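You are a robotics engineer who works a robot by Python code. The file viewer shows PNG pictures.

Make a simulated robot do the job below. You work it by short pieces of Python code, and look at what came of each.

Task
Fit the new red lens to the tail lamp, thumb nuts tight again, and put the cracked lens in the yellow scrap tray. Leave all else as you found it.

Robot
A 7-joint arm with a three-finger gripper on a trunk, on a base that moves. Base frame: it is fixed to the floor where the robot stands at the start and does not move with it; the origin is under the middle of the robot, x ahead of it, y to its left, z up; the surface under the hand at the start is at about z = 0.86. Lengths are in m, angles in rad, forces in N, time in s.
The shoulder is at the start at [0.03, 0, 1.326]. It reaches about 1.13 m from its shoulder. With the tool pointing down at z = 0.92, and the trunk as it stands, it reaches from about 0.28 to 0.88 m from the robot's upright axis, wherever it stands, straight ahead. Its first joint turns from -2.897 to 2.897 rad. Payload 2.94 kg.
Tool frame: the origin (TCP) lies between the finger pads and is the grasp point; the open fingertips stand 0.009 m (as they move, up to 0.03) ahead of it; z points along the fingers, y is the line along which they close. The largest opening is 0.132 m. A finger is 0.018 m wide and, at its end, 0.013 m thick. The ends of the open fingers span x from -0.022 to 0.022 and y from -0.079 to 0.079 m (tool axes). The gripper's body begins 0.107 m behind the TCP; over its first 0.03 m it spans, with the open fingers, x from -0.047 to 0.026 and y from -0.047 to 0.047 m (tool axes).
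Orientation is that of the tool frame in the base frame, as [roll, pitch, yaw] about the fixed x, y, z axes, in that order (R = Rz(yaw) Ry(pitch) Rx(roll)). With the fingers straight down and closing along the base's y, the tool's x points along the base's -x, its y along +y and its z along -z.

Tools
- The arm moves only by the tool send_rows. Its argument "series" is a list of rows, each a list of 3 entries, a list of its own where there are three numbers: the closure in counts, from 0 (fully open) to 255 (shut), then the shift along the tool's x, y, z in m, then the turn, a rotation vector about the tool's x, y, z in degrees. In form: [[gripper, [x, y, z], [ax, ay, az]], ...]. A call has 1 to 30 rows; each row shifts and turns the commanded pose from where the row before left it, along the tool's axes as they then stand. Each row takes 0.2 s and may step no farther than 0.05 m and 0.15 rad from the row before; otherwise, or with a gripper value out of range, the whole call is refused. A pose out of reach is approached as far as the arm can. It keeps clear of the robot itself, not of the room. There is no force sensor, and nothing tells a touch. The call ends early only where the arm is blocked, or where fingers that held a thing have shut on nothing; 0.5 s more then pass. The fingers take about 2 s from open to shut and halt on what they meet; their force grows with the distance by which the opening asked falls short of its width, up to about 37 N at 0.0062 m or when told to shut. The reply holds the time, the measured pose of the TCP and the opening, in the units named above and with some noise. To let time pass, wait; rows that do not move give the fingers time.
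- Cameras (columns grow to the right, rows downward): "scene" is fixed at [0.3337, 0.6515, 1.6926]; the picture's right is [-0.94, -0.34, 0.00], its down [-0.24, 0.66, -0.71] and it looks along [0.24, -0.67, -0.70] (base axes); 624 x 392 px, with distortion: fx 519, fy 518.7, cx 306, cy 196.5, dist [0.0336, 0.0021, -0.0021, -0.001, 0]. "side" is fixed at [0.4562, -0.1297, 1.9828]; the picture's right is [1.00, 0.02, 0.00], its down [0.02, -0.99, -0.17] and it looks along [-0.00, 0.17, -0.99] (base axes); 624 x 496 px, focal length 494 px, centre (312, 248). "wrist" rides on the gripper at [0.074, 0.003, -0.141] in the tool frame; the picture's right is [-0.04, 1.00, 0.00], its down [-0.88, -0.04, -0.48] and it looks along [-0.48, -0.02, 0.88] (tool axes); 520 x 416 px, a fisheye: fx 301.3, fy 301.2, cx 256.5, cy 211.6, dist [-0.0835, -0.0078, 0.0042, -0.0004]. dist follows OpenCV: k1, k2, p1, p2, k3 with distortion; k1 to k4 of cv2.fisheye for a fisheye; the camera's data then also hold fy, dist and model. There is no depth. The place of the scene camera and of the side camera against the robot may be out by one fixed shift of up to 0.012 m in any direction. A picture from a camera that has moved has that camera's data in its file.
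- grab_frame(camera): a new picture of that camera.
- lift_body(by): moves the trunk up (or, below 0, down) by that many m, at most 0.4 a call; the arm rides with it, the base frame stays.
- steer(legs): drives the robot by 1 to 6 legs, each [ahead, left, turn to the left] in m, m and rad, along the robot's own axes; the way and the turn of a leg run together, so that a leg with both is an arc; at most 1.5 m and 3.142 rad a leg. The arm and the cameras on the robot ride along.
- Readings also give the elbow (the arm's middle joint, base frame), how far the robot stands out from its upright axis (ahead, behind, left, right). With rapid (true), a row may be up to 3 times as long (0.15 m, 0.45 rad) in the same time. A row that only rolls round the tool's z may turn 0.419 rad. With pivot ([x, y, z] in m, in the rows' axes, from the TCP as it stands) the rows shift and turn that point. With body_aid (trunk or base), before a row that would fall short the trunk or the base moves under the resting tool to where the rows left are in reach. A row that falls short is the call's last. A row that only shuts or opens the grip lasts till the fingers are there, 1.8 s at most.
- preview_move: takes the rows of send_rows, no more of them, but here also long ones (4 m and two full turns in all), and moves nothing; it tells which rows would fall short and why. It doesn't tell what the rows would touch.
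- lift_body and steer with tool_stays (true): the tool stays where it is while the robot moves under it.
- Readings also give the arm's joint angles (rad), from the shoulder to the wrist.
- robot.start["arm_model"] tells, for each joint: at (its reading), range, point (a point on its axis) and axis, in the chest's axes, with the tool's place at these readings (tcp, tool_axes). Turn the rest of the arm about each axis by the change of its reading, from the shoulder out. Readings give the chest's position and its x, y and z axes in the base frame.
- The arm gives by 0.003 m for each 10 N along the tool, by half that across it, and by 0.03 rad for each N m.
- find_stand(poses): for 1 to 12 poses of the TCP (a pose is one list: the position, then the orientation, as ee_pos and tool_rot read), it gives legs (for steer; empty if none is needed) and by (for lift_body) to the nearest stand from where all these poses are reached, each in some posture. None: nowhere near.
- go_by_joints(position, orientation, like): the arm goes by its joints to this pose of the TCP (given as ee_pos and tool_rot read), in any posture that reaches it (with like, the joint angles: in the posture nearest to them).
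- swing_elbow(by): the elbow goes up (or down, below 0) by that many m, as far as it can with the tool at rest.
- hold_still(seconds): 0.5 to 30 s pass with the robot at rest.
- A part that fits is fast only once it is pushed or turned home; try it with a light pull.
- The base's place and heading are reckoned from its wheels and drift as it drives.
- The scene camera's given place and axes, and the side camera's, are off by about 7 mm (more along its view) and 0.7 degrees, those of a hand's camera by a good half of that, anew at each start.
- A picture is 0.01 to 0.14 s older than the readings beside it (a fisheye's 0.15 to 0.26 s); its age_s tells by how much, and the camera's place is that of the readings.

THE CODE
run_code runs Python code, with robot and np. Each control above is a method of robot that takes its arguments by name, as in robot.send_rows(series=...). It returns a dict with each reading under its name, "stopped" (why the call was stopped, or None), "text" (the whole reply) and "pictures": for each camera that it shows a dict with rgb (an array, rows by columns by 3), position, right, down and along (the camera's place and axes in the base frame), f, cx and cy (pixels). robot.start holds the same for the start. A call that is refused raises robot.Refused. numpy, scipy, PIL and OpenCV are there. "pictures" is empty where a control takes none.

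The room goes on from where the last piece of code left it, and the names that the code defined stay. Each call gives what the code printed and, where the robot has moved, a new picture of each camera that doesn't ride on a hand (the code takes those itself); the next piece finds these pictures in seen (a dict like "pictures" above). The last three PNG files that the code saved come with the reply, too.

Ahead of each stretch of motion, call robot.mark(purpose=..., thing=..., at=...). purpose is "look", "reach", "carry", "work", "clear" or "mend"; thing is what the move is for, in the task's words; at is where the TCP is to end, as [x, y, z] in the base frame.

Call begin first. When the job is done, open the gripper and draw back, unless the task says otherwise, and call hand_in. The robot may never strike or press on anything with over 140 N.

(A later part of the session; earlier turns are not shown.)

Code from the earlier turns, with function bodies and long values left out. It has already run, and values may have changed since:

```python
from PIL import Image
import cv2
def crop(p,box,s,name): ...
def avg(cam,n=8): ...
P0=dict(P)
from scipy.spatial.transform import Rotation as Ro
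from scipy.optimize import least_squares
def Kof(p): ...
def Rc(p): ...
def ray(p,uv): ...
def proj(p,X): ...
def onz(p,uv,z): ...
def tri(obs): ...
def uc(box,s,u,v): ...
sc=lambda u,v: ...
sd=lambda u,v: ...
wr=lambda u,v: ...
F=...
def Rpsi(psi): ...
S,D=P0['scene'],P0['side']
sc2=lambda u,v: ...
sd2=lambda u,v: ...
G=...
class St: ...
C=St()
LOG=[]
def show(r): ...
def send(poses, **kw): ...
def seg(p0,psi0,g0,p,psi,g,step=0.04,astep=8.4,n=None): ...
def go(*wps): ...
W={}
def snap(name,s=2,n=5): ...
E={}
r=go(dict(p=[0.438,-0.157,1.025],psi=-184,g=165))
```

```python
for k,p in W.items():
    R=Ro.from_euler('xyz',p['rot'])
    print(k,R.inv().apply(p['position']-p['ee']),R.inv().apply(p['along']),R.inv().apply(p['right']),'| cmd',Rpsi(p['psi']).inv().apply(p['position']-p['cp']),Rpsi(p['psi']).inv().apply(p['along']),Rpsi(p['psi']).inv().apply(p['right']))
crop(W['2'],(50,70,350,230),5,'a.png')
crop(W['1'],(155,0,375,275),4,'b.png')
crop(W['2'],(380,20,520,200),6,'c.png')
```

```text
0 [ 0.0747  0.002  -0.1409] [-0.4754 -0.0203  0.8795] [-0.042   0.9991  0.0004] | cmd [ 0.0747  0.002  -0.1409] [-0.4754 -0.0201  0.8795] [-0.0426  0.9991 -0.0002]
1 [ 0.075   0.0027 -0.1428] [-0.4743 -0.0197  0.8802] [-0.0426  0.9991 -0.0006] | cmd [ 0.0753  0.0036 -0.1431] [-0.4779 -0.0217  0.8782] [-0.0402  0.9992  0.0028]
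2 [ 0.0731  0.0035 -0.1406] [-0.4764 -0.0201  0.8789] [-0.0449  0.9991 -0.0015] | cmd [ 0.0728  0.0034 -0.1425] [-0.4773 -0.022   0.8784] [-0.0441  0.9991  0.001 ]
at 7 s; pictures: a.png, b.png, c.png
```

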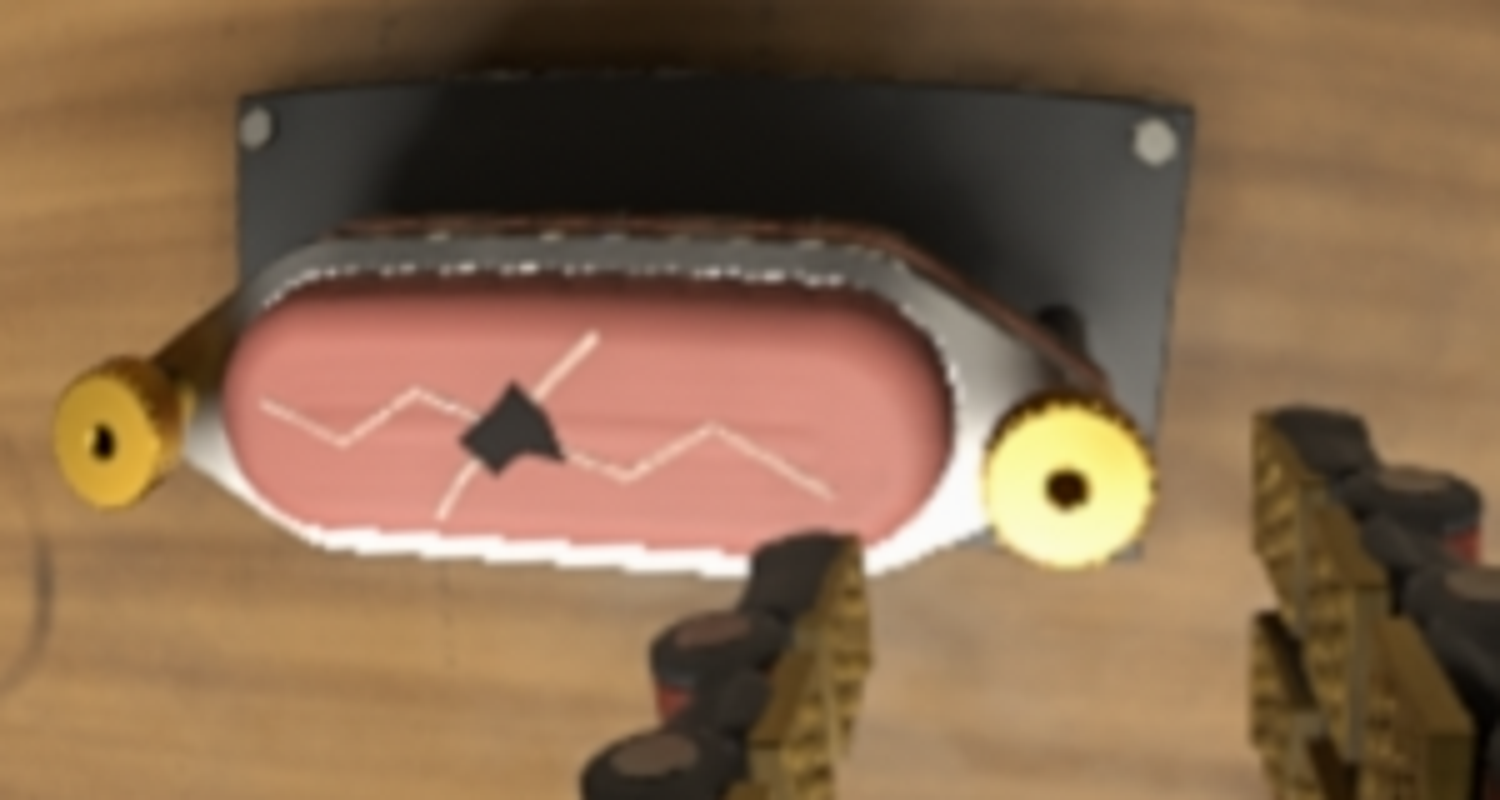

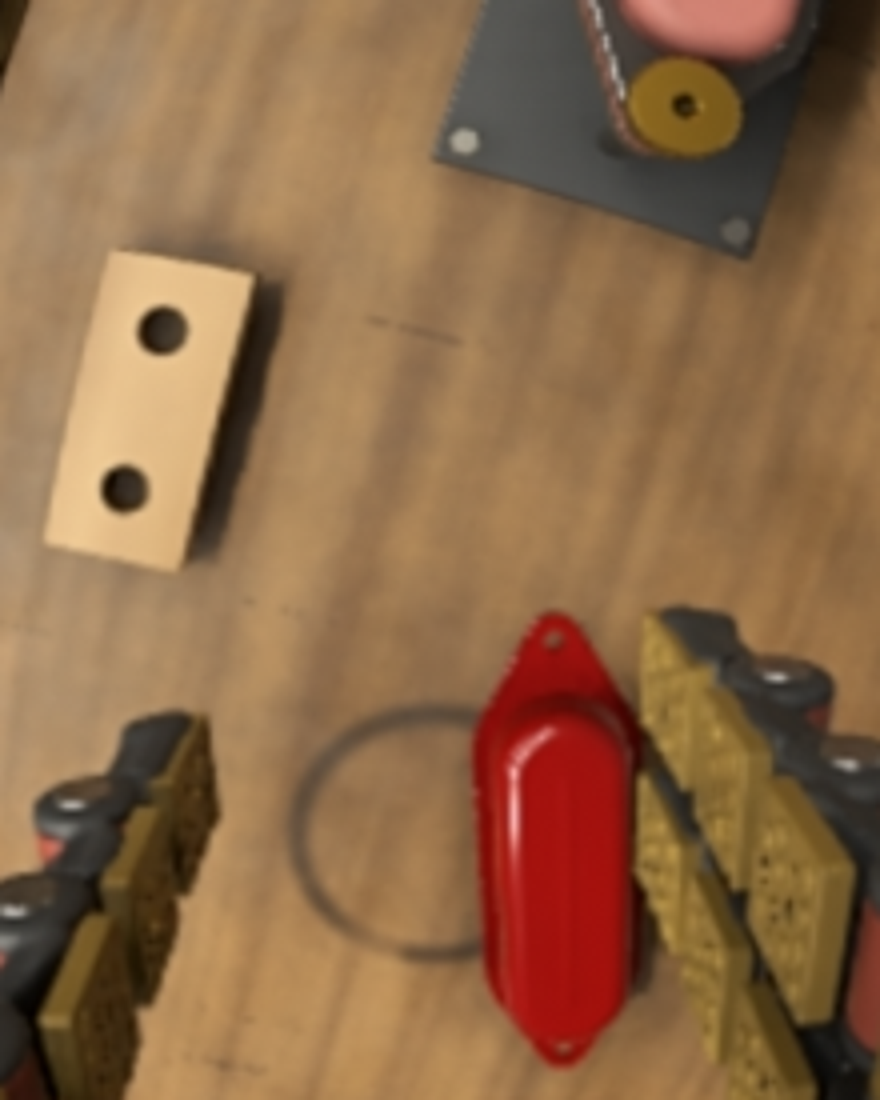

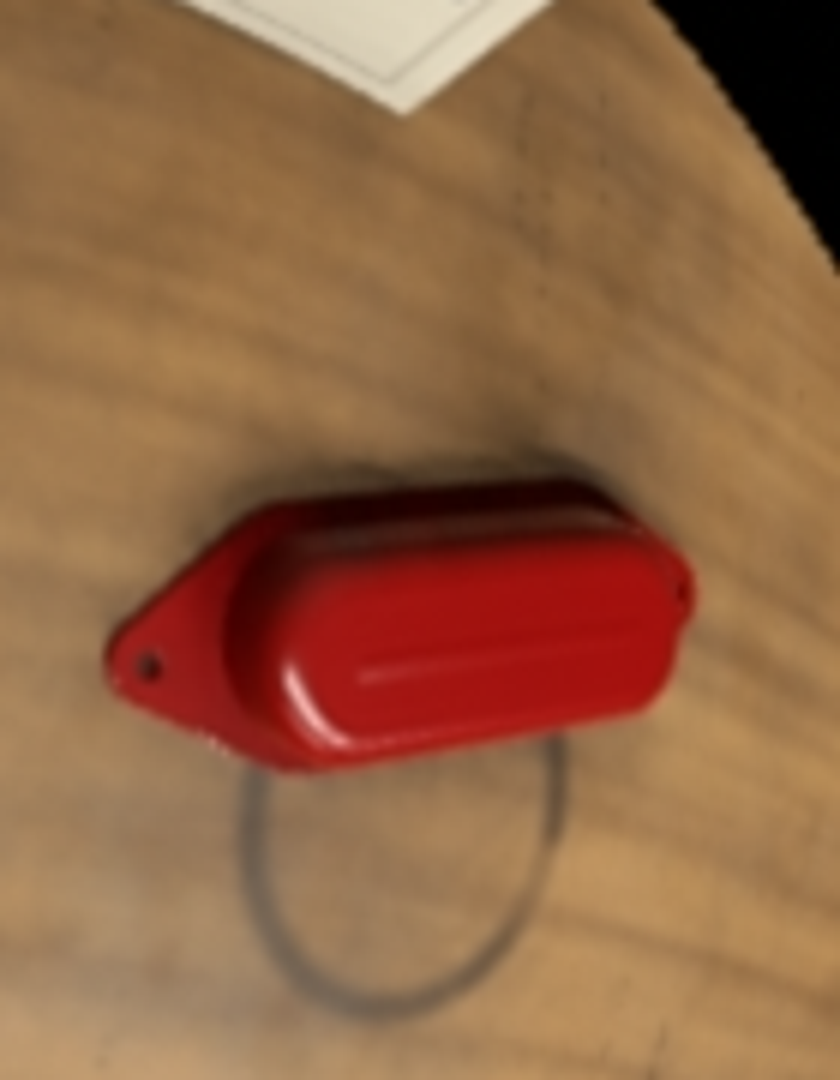

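```python
OBS={}
def ob(name,view,uv): OBS.setdefault(name,{})[view]=np.array(uv,float)
for k,o in {**F,**G}.items():
    for p,uv in o: ob(k,'scene' if p is P0['scene'] else 'side' if p is P0['side'] else '0',uv)
w0=lambda u,v:uc((330,70),5,u,v)
for k,uv in dict(h2=(184,183),h1=(336,231),s1=(462,490),s2=(793,598),nutB=(856,802),b1=(95,240),b2=(125,87),b3=(412,182),b4=(381,319),crack=(739,770)).items(): ob(k,'0',w0(*uv))
ob('lensh2','0',uc((0,0),2,441,420))
w1=lambda u,v:uc((155,0),4,u,v)
for k,uv in dict(h1=(163,330),h2=(125,488),s1=(464,141),s4=(736,232),nutA=(685,105),b1=(181,571),b2=(44,542),b3=(111,250),b4=(256,274),lensh=(553,639),lensh2=(563,1047)).items(): ob(k,'1',w1(*uv))
w2=lambda u,v:uc((50,70),5,u,v)
for k,uv in dict(nutA=(1067,487),nutB=(103,441),s3=(255,127),s4=(1155,142),crack=(511,430),c1=(832,497),c2=(261,402),c3=(597,334),c4=(440,518),c5=(713,428),c6=(343,443)).items(): ob(k,'2',w2(*uv))
ob('lensh','2',uc((380,20),6,149,666)); ob('sh2','2',uc((380,20),6,405,116));ob('sh2','0',uc((0,0),2,561,521));ob('sh2','side',(356.8,455.2));ob('sh2','scene',(359,136))
ob('s4','side',sd(528,544)[1])
s3=lambda u,v:uc((330,165),11,u,v)
for k,uv in dict(c1=(570,301),c2=(286,602),c3=(378,368),c4=(465,530),c5=(497,340),c6=(364,560)).items(): ob(k,'scene',s3(*uv))
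for k,uv in dict(c1=(438,406),c2=(519,177),c3=(514,324),c5=(473,367)).items(): ob(k,'side',sd(*uv)[1])
def adj(p,d):
    q=dict(p);R=Rc(p); q['position']=p['position']+R@d[:3]; R2=R@Ro.from_rotvec(d[3:]).as_matrix()
    q['right'],q['down'],q['along']=R2.T; return q
CAL={}
def cam(v):
    if v in('scene','side'): return adj(P0[v],CAL.get(v,np.zeros(6)))
    return adj(W[v],CAL.get('mount',np.zeros(6))+CAL.get(v,np.zeros(6)))
X={}
def bundle(verbose=True):
    names=[k for k,o in OBS.items() if len(o)>1]
    views=sorted({v for k in names for v in OBS[k]})
    blocks=['mount']+views
    sig={b:np.r_[[.0006]*3,[.0015]*3] for b in blocks}
    sig['mount']=np.r_[[.003]*3,[.006]*3]; sig['scene']=sig['side']=np.r_[[.01]*3,[.012]*3]
    x0=np.r_[np.concatenate([CAL.get(b,np.zeros(6)) for b in blocks]),np.concatenate([tri([(cam(v),uv) for v,uv in OBS[k].items()])[0] for k in names])]
    nb=6*len(blocks)
    idx={v:[i for i,k in enumerate(names) if v in OBS[k]] for v in views}
    uvs={v:np.array([OBS[names[i]][v] for i in idx[v]]) for v in views}
    def f(x):
        for i,b in enumerate(blocks): CAL[b]=x[6*i:6*i+6]
        Xs=x[nb:].reshape(-1,3)
        return np.concatenate([CAL[b]/sig[b] for b in blocks]+[(proj(cam(v),Xs[idx[v]])-uvs[v]).ravel()/0.35 for v in views])
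    r=least_squares(f,x0,loss='soft_l1',f_scale=2,x_scale=1e-3); f(r.x)
    sd_=np.sqrt(np.diag(np.linalg.inv(r.jac.T@r.jac)))
    for i,k in enumerate(names):
        X[k]=r.x[nb+3*i:nb+3*i+3]
        if verbose: print(k,X[k],'sd',np.round(sd_[nb+3*i:nb+3*i+3]*1e3,1),{v:round(float(np.linalg.norm(proj(cam(v),X[k])-uv)),1) for v,uv in OBS[k].items()})
    for i,b in enumerate(blocks): print(b,np.round(CAL[b]*1e3,1),np.round(sd_[6*i:6*i+6]*1e3,1))
bundle()
crop(W['2'],(170,140,370,310),6,'a.png')
crop(E['2']['scene'],(370,125,425,200),14,'b.png')
crop(E['1']['scene'],(395,60,475,125),14,'c.png')
```

```text
nutA [ 0.4349 -0.1578  0.9661] sd [0.7 0.9 3.5] {'scene': 0.4, 'side': 0.1, '1': 0.2, '2': 0.1}
nutB [0.4677 0.0015 0.9642] sd [1.3 1.7 3.5] {'scene': 0.3, 'side': 0.3, '0': 0.7, '2': 0.1}
h1 [ 0.3088 -0.2261  0.8861] sd [0.8 0.8 3.7] {'scene': 0.1, 'side': 0.2, '0': 0.2, '1': 0.1}
h2 [ 0.2987 -0.2747  0.886 ] sd [0.8 0.8 3.7] {'scene': 0.2, 'side': 0.2, '0': 0.2, '1': 0.2}
lensh [ 0.4312 -0.3207  0.8679] sd [0.6 0.6 3.7] {'scene': 0.3, 'side': 0.1, '0': 0.2, '1': 0.1, '2': 0.1}
crack [ 0.4522 -0.0732  0.9555] sd [1.  1.3 3.5] {'scene': 0.3, 'side': 0.0, '0': 0.5, '2': 0.2}
s1 [ 0.3905 -0.1638  0.8754] sd [0.8 0.9 3.8] {'scene': 0.4, 'side': 0.2, '0': 0.1, '1': 0.3}
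s2 [0.4296 0.0246 0.875 ] sd [1.5 1.8 3.8] {'scene': 0.1, 'side': 0.4, '0': 0.4}
s3 [0.5121 0.0071 0.8763] sd [1.5 1.8 3.8] {'scene': 0.1, 'side': 0.3, '2': 0.2}
b1 [ 0.3159 -0.3002  0.8852] sd [0.8 0.7 3.7] {'scene': 0.9, 'side': 0.2, '0': 0.3, '1': 0.0}
b2 [ 0.2728 -0.2918  0.8848] sd [0.9 0.8 3.7] {'scene': 0.0, 'side': 0.2, '0': 0.4, '1': 0.2}
b3 [ 0.2923 -0.2007  0.8852] sd [0.9 0.9 3.7] {'scene': 0.2, 'side': 0.6, '0': 0.2, '1': 0.3}
b4 [ 0.3345 -0.2088  0.8856] sd [0.8 0.8 3.7] {'scene': 0.3, 'side': 0.1, '0': 0.2, '1': 0.3}
t1 [0.8087 0.1023 0.9   ] sd [2.9 2.8 4.3] {'scene': 0.2, 'side': 0.2}
t2 [0.6858 0.1249 0.9052] sd [2.5 2.6 4.1] {'scene': 0.6, 'side': 0.7}
t3 [0.7273 0.3547 0.8996] sd [3.4 3.8 4.4] {'scene': 0.1, 'side': 0.1}
t4 [0.8488 0.3338 0.9013] sd [3.8 3.9 4.5] {'scene': 0.0, 'side': 0.0}
r1 [0.6476 0.1118 0.8726] sd [2.3 2.5 4.2] {'scene': 0.3, 'side': 0.3}
r2 [0.5806 0.1253 0.874 ] sd [2.1 2.4 4.1] {'scene': 0.1, 'side': 0.1}
r3 [0.5976 0.2064 0.8735] sd [2.5 2.9 4.2] {'scene': 0.1, 'side': 0.1}
r4 [0.6647 0.1939 0.8726] sd [2.6 2.9 4.2] {'scene': 0.2, 'side': 0.3}
lensh2 [ 0.4558 -0.4829  0.8664] sd [1.2 1.2 3.9] {'0': 0.1, '1': 0.1}
s4 [ 0.4728 -0.1813  0.8765] sd [0.8 0.8 4. ] {'1': 0.3, '2': 0.2, 'side': 0.2}
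c1 [ 0.4338 -0.1221  0.9551] sd [0.9 1.1 3.5] {'2': 0.2, 'scene': 1.5, 'side': 0.3}
c2 [ 0.4655 -0.0288  0.9558] sd [1.2 1.6 3.5] {'2': 0.0, 'scene': 0.1, 'side': 0.1}
c3 [ 0.4649 -0.0906  0.9559] sd [1.  1.2 3.5] {'2': 0.2, 'scene': 0.3, 'side': 0.9}
c4 [ 0.4397 -0.0571  0.9552] sd [1.1 1.4 3.5] {'2': 0.1, 'scene': 0.2}
c5 [ 0.4473 -0.106   0.9555] sd [0.9 1.1 3.5] {'2': 0.1, 'scene': 0.3, 'side': 0.4}
c6 [ 0.4554 -0.043   0.956 ] sd [1.2 1.5 3.5] {'2': 0.1, 'scene': 0.2}
sh2 [ 0.5529 -0.3928  0.8701] sd [1.1 1.1 3.8] {'2': 0.3, '0': 0.3, 'side': 0.3, 'scene': 0.3}
mount [-4.1  2.9  0.5  2.1  4.   1.1] [1.  1.8 2.6 2.6 2.6 3.8]
0 [ 0.2 -0.2 -0.   0.8 -0.1  2.8] [0.6 0.6 0.6 1.4 1.4 1.8]
1 [-0.   0.5  0.2 -1.1  0.1 -0.9] [0.6 0.6 0.5 1.5 1.4 1.4]
2 [-0.3 -0.1 -0.2  0.4  0.2 -1.2] [0.6 0.6 0.6 1.5 1.4 1.5]
scene [16.2  3.9 -1.6  6.5 -3.8 11.4] [4.6 4.8 5.6 3.5 3.7 4.4]
side [  1.8  -7.5   9.3 -11.7  -4.    0.6] [4.4 4.7 4.6 4.2 4.3 4.3]
at 7 s; pictures: a.png, b.png, c.png
```

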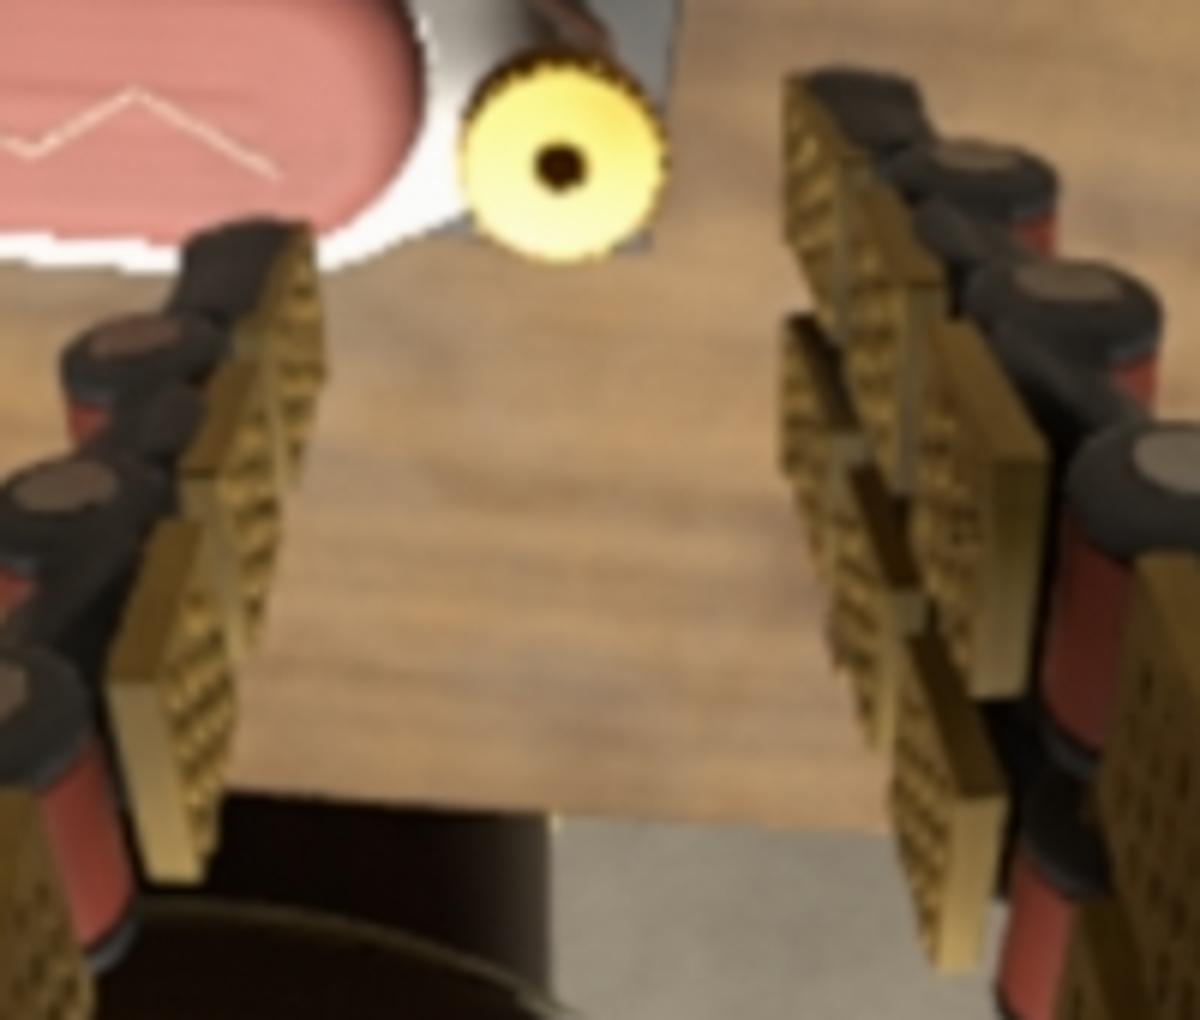

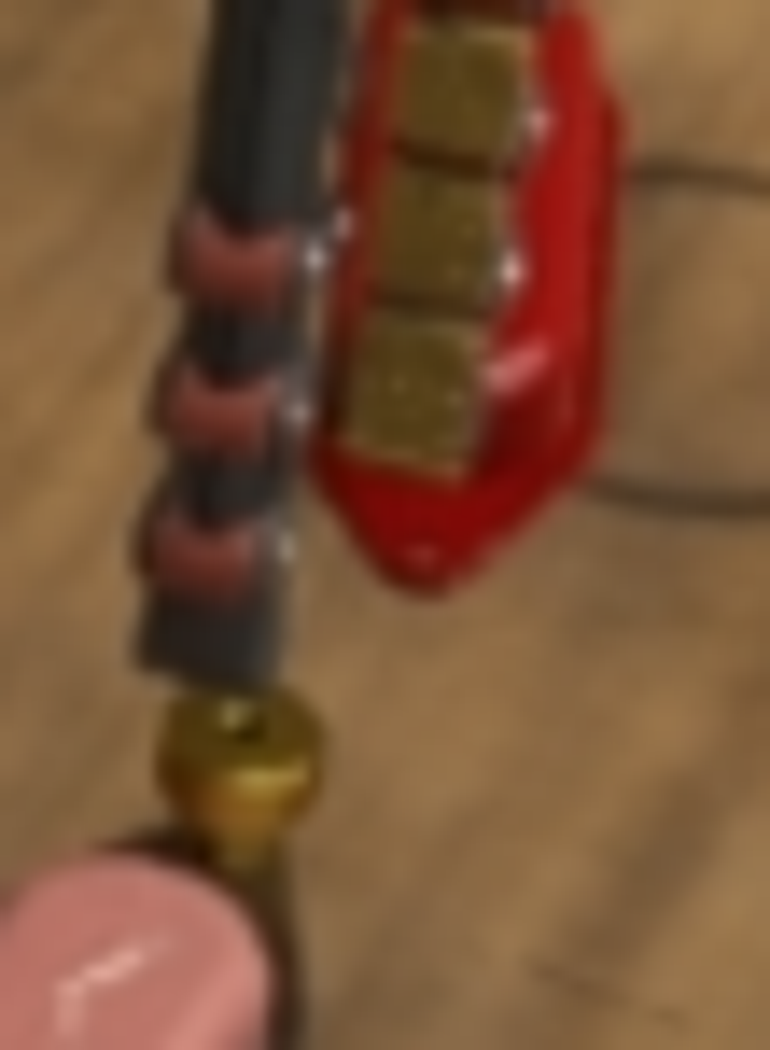

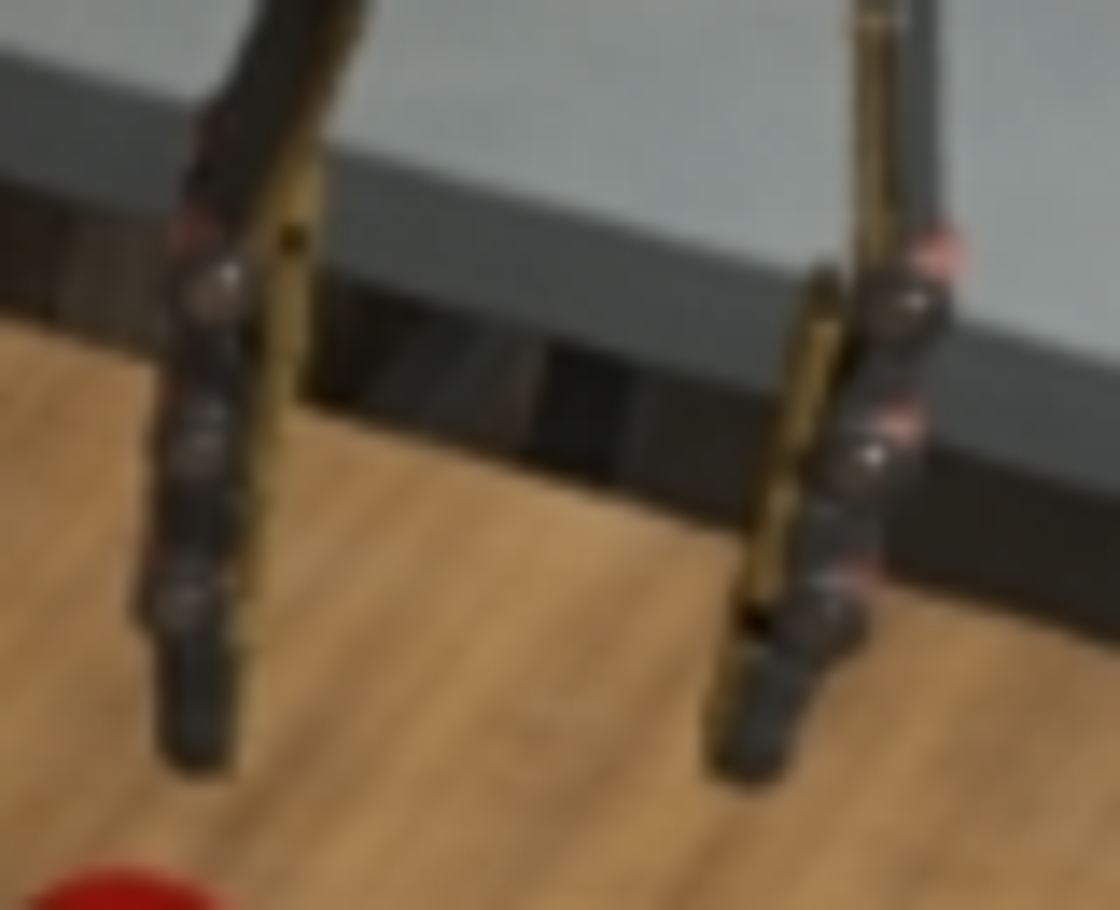

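```python
# nominal mount
mp=np.array([0.0742,0.003,-0.1412]); ma=np.array([-0.4754,-0.0201,0.8795]); mr=np.array([-0.043,0.9991,-0.0004])
M0=dict(W['0']); M0.update(position=mp,along=ma,right=mr,down=np.cross(ma,mr))
def tcam(): return adj(M0,CAL['mount'])
def t2w(v,Xt):
    t=tcam();c=cam(v); return ((np.array(Xt)-t['position'])@Rc(t))@Rc(c).T+c['position']
def w2t(v,Xw):
    t=tcam();c=cam(v); return ((np.array(Xw)-c['position'])@Rc(c))@Rc(t).T+t['position']
fc={'2':(0.0465,[uc((170,140),6,*a) for a in [(312,226),(328,378),(783,77),(785,241),(783,318),(781,470)]]),
'1':(0.0647,[w1(*a) for a in [(207,717),(220,817),(643,612),(641,720),(638,775),(636,868)]]),
'0':(0.132,[uc((0,0),2,289,392),uc((0,0),2,302,444)]+[w0(*a) for a in [(252,468),(242,620),(232,683),(211,803)]])}
for v,(w,uv) in fc.items():
    for z in ([0.009] if v=='0' else [0.025,0.03]):
        print(v,z,np.round(np.array([onz(tcam(),a,z) for a in uv])[:,:2]*1e3,1).tolist())
for a,b in [((783,318),(343,455)),((781,470),(468,475))]:
    x,res=tri([(cam('2'),uc((170,140),6,*a)),(cam('scene'),uc((370,125),14,*b))]); print(x,res,w2t('2',x))
```

```text
2 0.025 [[6.0, -24.1], [-11.0, -24.0], [19.8, 22.8], [2.4, 23.2], [-6.2, 23.2], [-24.1, 23.4]]
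2 0.03 [[4.1, -24.8], [-13.5, -24.7], [18.2, 23.6], [0.3, 23.9], [-8.5, 23.9], [-27.0, 24.1]]
1 0.025 [[5.5, -33.5], [-11.5, -33.3], [19.5, 32.0], [2.2, 32.2], [-7.0, 32.1], [-23.6, 32.5]]
1 0.03 [[3.5, -34.5], [-14.0, -34.3], [17.9, 33.0], [0.1, 33.2], [-9.4, 33.1], [-26.5, 33.5]]
0 0.009 [[3.8, -69.3], [-13.8, -68.9], [18.5, 67.6], [-0.7, 68.7], [-9.2, 68.6], [-26.3, 68.4]]
[ 0.4293 -0.1793  1.0028] [ 0.0559  0.0858 -0.3037  0.1465] [-0.0056  0.023   0.0237]
[ 0.4119 -0.1782  1.0036] [ 0.1822  0.2611 -0.86    0.5027] [-0.0231  0.0232  0.0229]
at 7 s; pictures: none, as the robot has not moved
```

```python
ZT={'2':0.029,'1':0.028,'0':0.009}
def padpts(w,z): return np.array([[.009,-w/2,z],[-.009,-w/2,z],[.022,w/2,z],[.004,w/2,z],[-.004,w/2,z],[-.022,w/2,z]])
EXTRA=[]
def bundle(verbose=True,only=None):
    names=[k for k,o in OBS.items() if len(o)>1]
    views=sorted({v for k in names for v in OBS[k]})
    blocks=['mount']+views
    sig={b:np.r_[[.0006]*3,[.0015]*3] for b in blocks}
    sig['mount']=np.r_[[.004]*3,[.006]*3]; sig['scene']=sig['side']=np.r_[[.01]*3,[.012]*3]
    x0=np.r_[np.concatenate([CAL.get(b,np.zeros(6)) for b in blocks]),np.concatenate([tri([(cam(v),uv) for v,uv in OBS[k].items()])[0] for k in names]),[ZT[v] for v in '012']]
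    nb=6*len(blocks)
    idx={v:[i for i,k in enumerate(names) if v in OBS[k]] for v in views}
    uvs={v:np.array([OBS[names[i]][v] for i in idx[v]]) for v in views}
    def f(x):
        for i,b in enumerate(blocks): CAL[b]=x[6*i:6*i+6]
        Xs=x[nb:-3].reshape(-1,3)
        for v,z in zip('012',x[-3:]): ZT[v]=z
        t=tcam()
        ex=[(proj(t,padpts(w,ZT[v]))-np.array(uv)).ravel()/0.7 for v,(w,uv) in fc.items()]
        ex.append([(ZT['0']-.009)/.0007,(ZT['2']-.0295)/.001,(Xs[names.index('nutA'),2]-Xs[names.index('nutB'),2])/.0005])
        ex.append((proj(cam('scene'),t2w('2',padpts(.0465,ZT['2'])[4:]))-np.array([uc((370,125),14,343,455),uc((370,125),14,468,475)])).ravel()/0.7)
        return np.concatenate(ex+[CAL[b]/sig[b] for b in blocks]+[(proj(cam(v),Xs[idx[v]])-uvs[v]).ravel()/0.35 for v in views])
    r=least_squares(f,x0,loss='soft_l1',f_scale=2,x_scale=1e-3); f(r.x)
    sd_=np.sqrt(np.diag(np.linalg.inv(r.jac.T@r.jac)))
    for i,k in enumerate(names):
        X[k]=r.x[nb+3*i:nb+3*i+3]
        if only is None or k in only: print(k,X[k],'sd',np.round(sd_[nb+3*i:nb+3*i+3]*1e3,1),{v:round(float(np.linalg.norm(proj(cam(v),X[k])-uv)),1) for v,uv in OBS[k].items()})
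    for i,b in enumerate(blocks): print(b,np.round(CAL[b]*1e3,1),np.round(sd_[6*i:6*i+6]*1e3,1))
    print(ZT)
bundle(only=['nutA','nutB','h1','h2','lensh','lensh2','crack','c5','s1','s2','s3','s4','sh2','r1','r2','r3','r4'])
print('nutA in tool',w2t('2',X['nutA']))
print('nut dia',np.linalg.norm(onz(cam('2'),w2(984,485),X['nutA'][2])-onz(cam('2'),w2(1154,485),X['nutA'][2])))
print('hole dia',np.linalg.norm(onz(cam('1'),w1(137,330),X['h1'][2])-onz(cam('1'),w1(189,330),X['h1'][2])))
print(np.linalg.norm(X['nutA']-X['nutB']),np.linalg.norm(X['lensh']-X['lensh2']))
crop(W['2'],(50,125,130,185),14,'a.png')
```

```text
nutA [ 0.4359 -0.1574  0.9588] sd [0.6 0.7 1.2] {'scene': 0.7, 'side': 0.0, '1': 0.3, '2': 0.1}
nutB [0.47   0.0021 0.9584] sd [0.8 1.2 1.2] {'scene': 0.2, 'side': 0.2, '0': 1.0, '2': 0.1}
h1 [ 0.3092 -0.2252  0.8794] sd [0.6 0.7 1.4] {'scene': 0.1, 'side': 0.2, '0': 0.2, '1': 0.1}
h2 [ 0.2987 -0.2738  0.8792] sd [0.6 0.7 1.5] {'scene': 0.2, 'side': 0.2, '0': 0.2, '1': 0.2}
lensh [ 0.4313 -0.3207  0.8612] sd [0.6 0.7 1.5] {'scene': 0.3, 'side': 0.1, '0': 0.2, '1': 0.1, '2': 0.2}
crack [ 0.4538 -0.0726  0.9491] sd [0.7 0.9 1.3] {'scene': 0.3, 'side': 0.1, '0': 0.5, '2': 0.2}
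s1 [ 0.3914 -0.1632  0.8687] sd [0.6 0.8 1.5] {'scene': 0.4, 'side': 0.1, '0': 0.1, '1': 0.2}
s2 [0.4318 0.0256 0.8685] sd [1.  1.3 1.7] {'scene': 0.1, 'side': 0.3, '0': 0.3}
s3 [0.5144 0.0076 0.8699] sd [1.  1.3 1.6] {'scene': 0.1, 'side': 0.3, '2': 0.1}
r1 [0.6509 0.1118 0.866 ] sd [1.6 1.8 2.3] {'scene': 0.3, 'side': 0.3}
r2 [0.5837 0.1257 0.8675] sd [1.4 1.8 2.2] {'scene': 0.1, 'side': 0.1}
r3 [0.6012 0.207  0.867 ] sd [1.6 2.  2.4] {'scene': 0.1, 'side': 0.1}
r4 [0.6685 0.194  0.8661] sd [1.7 2.1 2.5] {'scene': 0.2, 'side': 0.3}
lensh2 [ 0.455  -0.4836  0.8601] sd [1.  1.  2.1] {'0': 0.1, '1': 0.1}
s4 [ 0.4738 -0.1812  0.8692] sd [0.6 0.8 2.1] {'1': 0.3, '2': 0.2, 'side': 0.2}
c5 [ 0.4488 -0.1055  0.949 ] sd [0.7 0.8 1.4] {'2': 0.1, 'scene': 0.3, 'side': 0.4}
sh2 [ 0.5531 -0.3937  0.8632] sd [0.9 0.9 1.6] {'2': 0.3, '0': 0.3, 'side': 0.3, 'scene': 0.2}
mount [-3.2 -1.8  4.7 -0.2  1.1  5.9] [0.4 0.5 0.7 2.3 2.1 2.1]
0 [ 0.1 -0.1  0.   0.7 -0.1  3.7] [0.6 0.6 0.5 1.4 1.3 1.9]
1 [-0.1  0.9  0.6 -1.8  0.  -0.8] [0.5 0.7 0.6 1.6 1.3 1.4]
2 [-1.   0.1 -0.3  0.3 -0.5 -1.7] [0.7 0.5 0.5 1.4 1.4 1.6]
scene [ 9.5  6.4  0.6  5.1  0.6 15.1] [3.4 3.7 4.3 3.3 3.  3.5]
side [  3.6  -7.   12.6 -11.3  -3.4   6.3] [4.3 4.3 3.1 4.1 4.1 2.7]
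{'2': np.float64(0.029433895647158682), '1': np.float64(0.028946576981436833), '0': np.float64(0.008831250667621767)}
nutA in tool [-0.0004  0.0017  0.0679]
nut dia 0.024486156480662973
hole dia 0.015390053446062943
0.1630880797999012 0.1645766091313873
at 7 s; pictures: a.png
```

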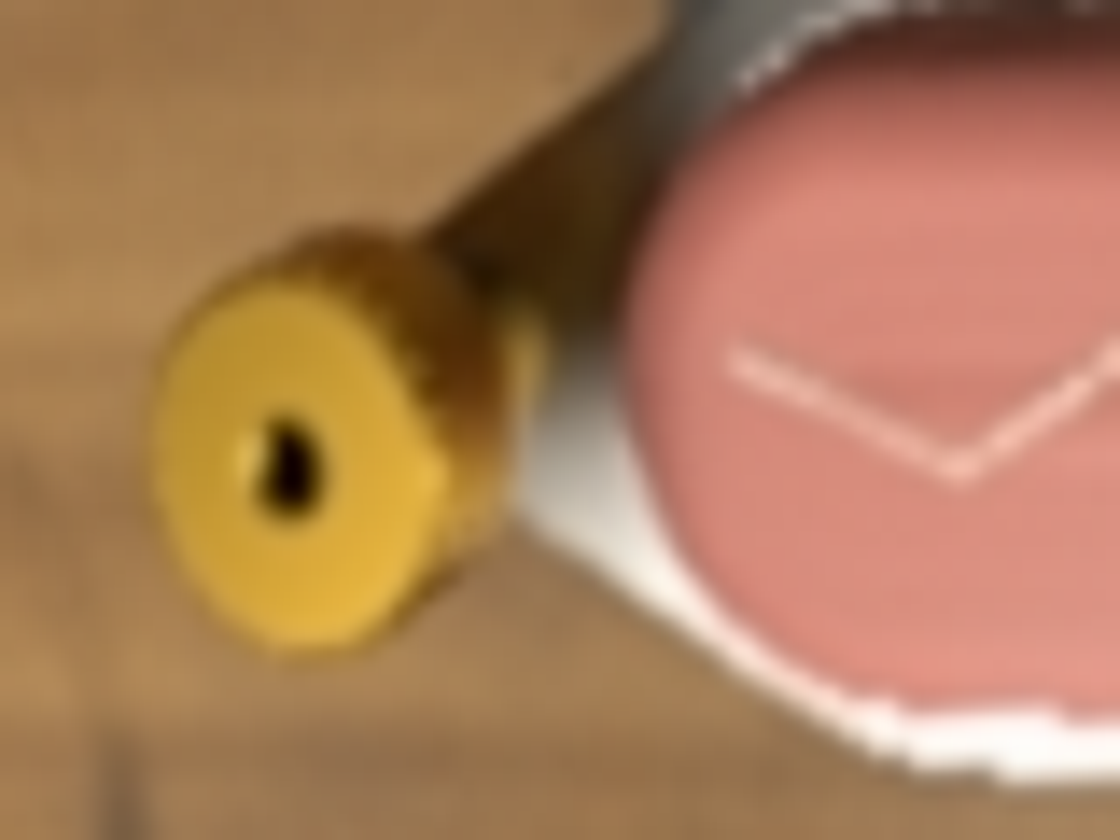

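```python
d=Rpsi(C.psi).apply([-0.0006,0.0014,0.045])
r=go(dict(p=C.p+d,g=190,n=4))
snap('3')
def blob(p,uv,rad=7,dark=True):
    g=p['rgb'].astype(float).sum(2); uv=np.array(uv,float)
    yy,xx=np.mgrid[:g.shape[0],:g.shape[1]]
    for it in range(4):
        m=np.hypot(xx-uv[0],yy-uv[1])<rad
        v=g[m] if not dark else -g[m]
        lo,hi=np.percentile(v,15),v.max()
        w=np.clip((v-lo)/(hi-lo)-0.3,0,0.4)
        uv=np.array([(xx[m]*w).sum(),(yy[m]*w).sum()])/w.sum()
    return uv
def over(p,c,curves,box,s,name,cols=None):
    im=Image.fromarray(p['rgb']).crop(box); im=np.array(im.resize((im.width*s,im.height*s),Image.BICUBIC))
    for i,cv in enumerate(curves):
        col=[(0,255,0),(0,255,255),(255,0,255),(0,120,255),(255,255,255)][i%5] if cols is None else cols[i]
        for u in np.atleast_2d(proj(c,cv)):
            q=(u-np.array(box[:2])+.5)*s-.5; cv2.circle(im,(int(round(q[0])),int(round(q[1]))),1,col,-1)
    Image.fromarray(im).save(name)
def circ(c,r,n=48): a=np.linspace(0,2*np.pi,n,endpoint=False); return np.array(c)+np.c_[r*np.cos(a),r*np.sin(a),0*a]
over(W['3'],tcam(),[circ([0,0,.023],.012),circ([0,0,.023],.003,16),padpts(r['width'],.03)],(190,130,350,260),7,'a.png')
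```

```text
t 8.1 stop None pos [ 0.437  -0.157   0.9825] err mm [-0.3  1.4  2.5] psi -184.0 roterr deg [ 0.03 -0.    0.05] w 0.0337 q [0.372, 0.297, 0.649, 1.901, 0.005, 0.291, 2.836]
at 8 s; pictures: scene, side, w.png, a.png
```

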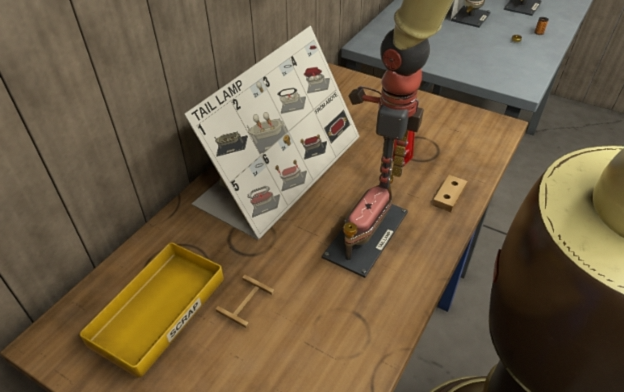

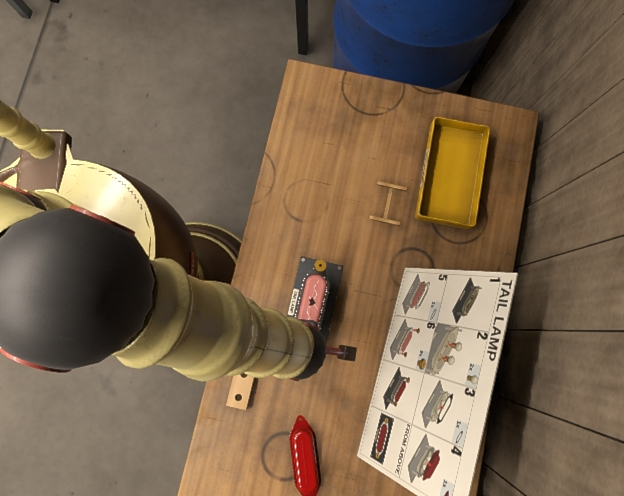

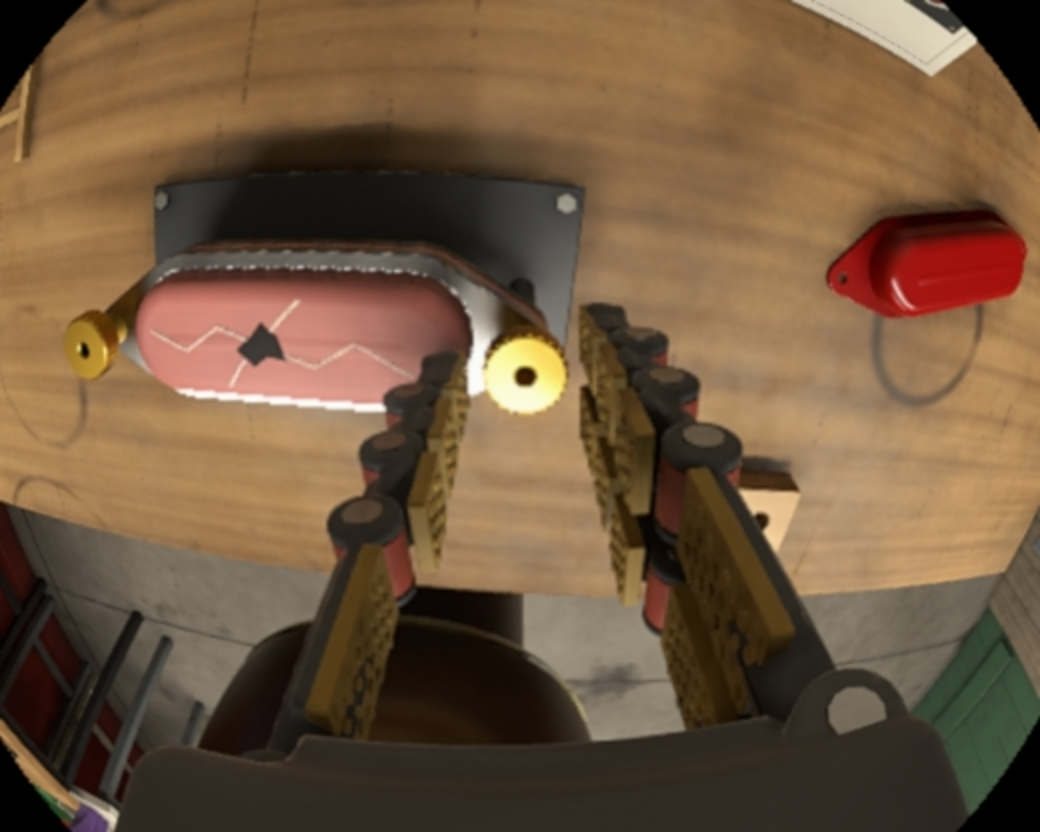

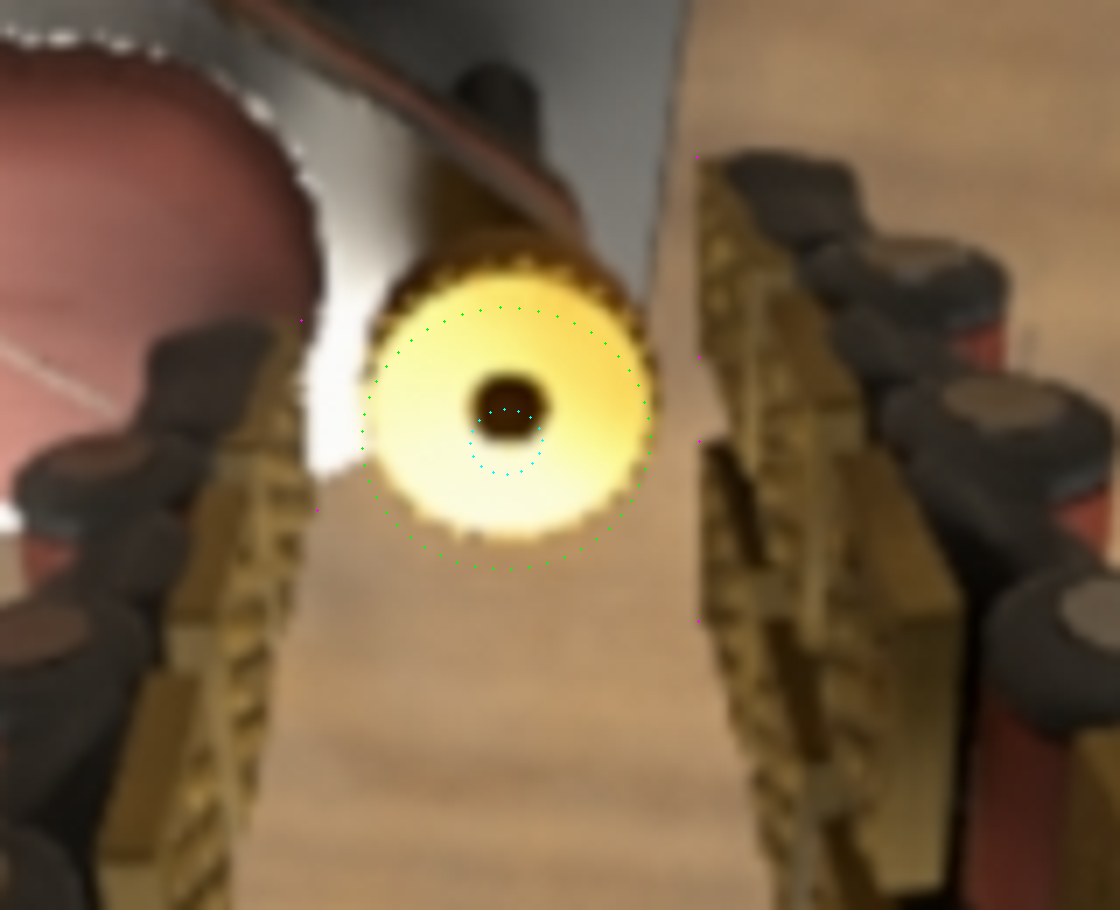

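```python
h=lambda u,v:uc((0,0),2,u,v)
p=W['3']
ob('nutA','3',uc((190,130),7,510,405))
ob('nutB','3',h(84,350)); ob('s3','3',blob(p,h(162,200),6,False)); ob('s4','3',blob(p,h(566,203),8,False)); ob('lensh','3',h(843.5,279)); ob('sh2','3',h(931,75))
ob('crack','3',blob(p,h(261,346),15)); ob('crack','2',blob(W['2'],OBS['crack']['2'],14))
for k,uv in dict(c2=(151,331),c3=(298,300),c4=(231,386),c5=(354,345),c6=(187,350)).items(): ob(k,'3',h(*uv))
ob('r1','2',h(68,58));ob('r2','2',h(58,152));ob('r2','3',h(19,160))
for k,o in OBS.items():
    if '3' in o: print(k,proj(cam('3'),X[k])-o['3'])
bundle(only=['nutA','nutB','h1','h2','lensh','lensh2','crack','c5','s1','s2','s3','s4','sh2','r1','r2','r3','r4'])
print('nutA in tool',w2t('3',X['nutA']))
for v in W: print(v,'tcp',t2w(v,[0,0,0]),W[v]['ee'],W[v]['cp'])
E['3']={c:avg(c,5) for c in ['scene']}
crop(E['3']['scene'],(355,140,420,215),14,'b.png')
print(C.r['text'])
```

```text
nutA [-0.0309  4.751 ]
nutB [-0.1298  3.674 ]
lensh [-0.3275  1.8474]
crack [-0.3332  4.0786]
s3 [2.9104 1.8993]
r2 [-1.4852  2.1718]
s4 [0.4237 2.4577]
c2 [-0.5012  4.2809]
c3 [-0.1696  4.5446]
c4 [-0.0747  3.95  ]
c5 [0.3148 4.4544]
c6 [-0.3677  4.5946]
sh2 [1.0146 1.9123]
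nutA [ 0.4365 -0.1575  0.9578] sd [0.5 0.5 1.1] {'scene': 0.8, 'side': 0.0, '1': 0.4, '2': 0.1, '3': 0.1}
nutB [0.4708 0.0025 0.9574] sd [0.8 0.9 1.1] {'scene': 0.2, 'side': 0.2, '0': 1.0, '2': 0.1, '3': 0.1}
h1 [ 0.3093 -0.2252  0.8786] sd [0.6 0.6 1.4] {'scene': 0.1, 'side': 0.2, '0': 0.2, '1': 0.1}
h2 [ 0.2988 -0.2739  0.8785] sd [0.6 0.6 1.4] {'scene': 0.2, 'side': 0.2, '0': 0.2, '1': 0.2}
lensh [ 0.4316 -0.321   0.8606] sd [0.6 0.6 1.3] {'scene': 0.4, 'side': 0.1, '0': 0.3, '1': 0.0, '2': 0.3, '3': 0.5}
crack [ 0.4544 -0.0725  0.9481] sd [0.7 0.7 1.2] {'scene': 0.3, 'side': 0.1, '0': 0.6, '2': 0.2, '3': 0.1}
s1 [ 0.3918 -0.1631  0.8677] sd [0.6 0.6 1.4] {'scene': 0.3, 'side': 0.1, '0': 0.0, '1': 0.2}
s2 [0.4325 0.0262 0.8672] sd [1.  1.1 1.6] {'scene': 0.1, 'side': 0.3, '0': 0.4}
s3 [0.5154 0.0087 0.8701] sd [0.9 1.1 1.6] {'scene': 0.3, 'side': 0.3, '2': 1.2, '3': 2.2}
r1 [0.6528 0.1125 0.8646] sd [1.4 1.5 1.6] {'scene': 0.5, 'side': 0.2, '2': 0.3}
r2 [0.5849 0.1264 0.8653] sd [1.2 1.5 1.5] {'scene': 0.3, 'side': 0.2, '2': 0.2, '3': 0.3}
r3 [0.6026 0.2081 0.8656] sd [1.5 1.8 2.1] {'scene': 0.1, 'side': 0.1}
r4 [0.6701 0.1951 0.8646] sd [1.7 1.8 2.2] {'scene': 0.2, 'side': 0.3}
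lensh2 [ 0.4552 -0.4841  0.8593] sd [1.  1.  1.9] {'0': 0.1, '1': 0.1}
s4 [ 0.4744 -0.1811  0.8684] sd [0.6 0.6 1.9] {'1': 0.4, '2': 0.2, 'side': 0.2, '3': 0.3}
c5 [ 0.4496 -0.1053  0.9481] sd [0.7 0.6 1.3] {'2': 0.1, 'scene': 0.3, 'side': 0.4, '3': 0.1}
sh2 [ 0.5539 -0.3942  0.862 ] sd [0.8 0.9 1.4] {'2': 0.4, '0': 0.3, 'side': 0.2, 'scene': 0.3, '3': 0.2}
mount [-3.1 -1.8  4.8  0.4  0.4  6.3] [0.4 0.5 0.7 2.1 1.9 2.1]
0 [ 0.  -0.1  0.1  0.6 -0.4  3.5] [0.6 0.5 0.5 1.4 1.3 1.8]
1 [ 0.1  1.   0.7 -1.9  0.4 -0.5] [0.5 0.6 0.6 1.6 1.3 1.3]
2 [-1.  -0.8 -0.3  0.4 -0.7 -1.2] [0.5 0.6 0.4 1.4 1.3 1.2]
3 [-0.1  1.7  0.1 -0.2  0.1 -0.4] [0.5 0.6 0.4 1.4 1.3 1.1]
scene [ 7.4  7.1 -2.2  5.3  1.5 14.9] [3.2 3.6 4.1 3.2 2.8 3. ]
side [  5.   -6.5  10.5 -10.5  -3.9   7.3] [4.  3.9 2.9 3.8 3.8 2.6]
{'2': np.float64(0.029452496722999374), '1': np.float64(0.028950555772190713), '0': np.float64(0.00883329033676881)}
nutA in tool [0.0019 0.0004 0.0262]
0 tcp [ 0.319  -0.4203  1.1237] [ 0.3196 -0.4193  1.1241] [ 0.3196 -0.4193  1.1241]
1 tcp [ 0.3855 -0.2756  1.0871] [ 0.3856 -0.2752  1.0856] [ 0.385 -0.275  1.085]
2 tcp [ 0.4373 -0.156   1.0263] [ 0.4376 -0.1566  1.027 ] [ 0.438 -0.157  1.025]
3 tcp [ 0.4347 -0.1569  0.984 ] [ 0.437  -0.157   0.9825] [ 0.4373 -0.1584  0.98  ]
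t: 8.1
ee_pos: [0.437, -0.157, 0.9825]
tool_rot: [-3.141, 0.0, -0.069]
width: 0.0337
joint angles: [0.372, 0.297, 0.649, 1.901, 0.005, 0.291, 2.836]
elbow: [0.2796, -0.0996, 1.6347]
joints allow a turn about the tool's z of: [0.175, -5.76]
trunk travel left (down, up): [-0.389, 0.151]
robot x, y, heading: [-0.0025, -0.0016, 0.004]
stands out: [0.533, 0.27, 0.271, 0.27]
chest position: [0.0062, -0.0012, 1.324]
chest axes: [[1.0, 0.0, -0.0044], [0.0, 1.0, 0.0006], [0.0044, -0.0006, 1.0]]
at 8 s; pictures: b.png
```

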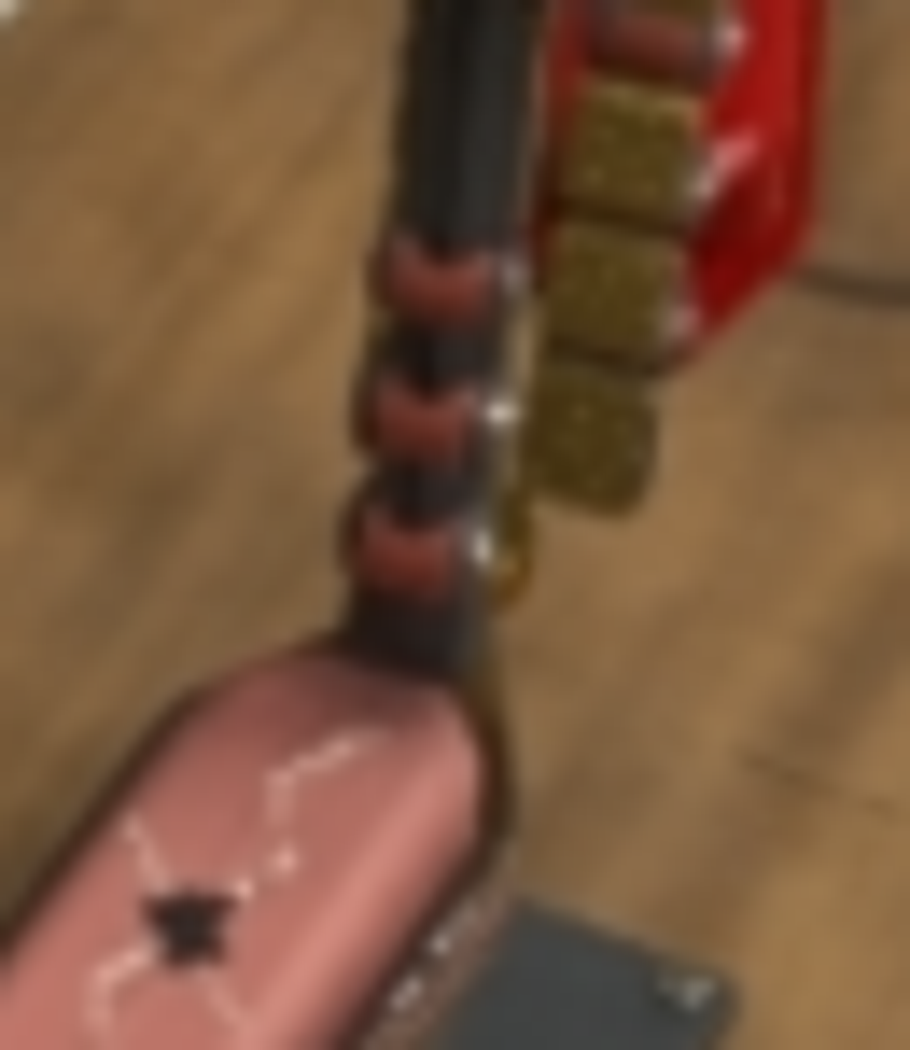

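```python
d=Rpsi(C.psi).apply([0.0019,0.0001,0.0035])
r=go(dict(p=C.p+d,n=1),dict(g=255,n=1))
snap('4')
over(W['4'],tcam(),[circ([0,0,.023],.012),circ([0,0,.023],.003,16),padpts(r['width'],.03)],(190,130,350,260),7,'a.png')
```

```text
t 9.1 stop None pos [ 0.4379 -0.1568  0.9796] err mm [-1.3  1.8  3.1] psi -184.0 roterr deg [0.15 0.05 0.05] w 0.0237 q [0.372, 0.307, 0.649, 1.89, 0.01, 0.293, 2.831]
at 9 s; pictures: scene, side, w.png, a.png
```

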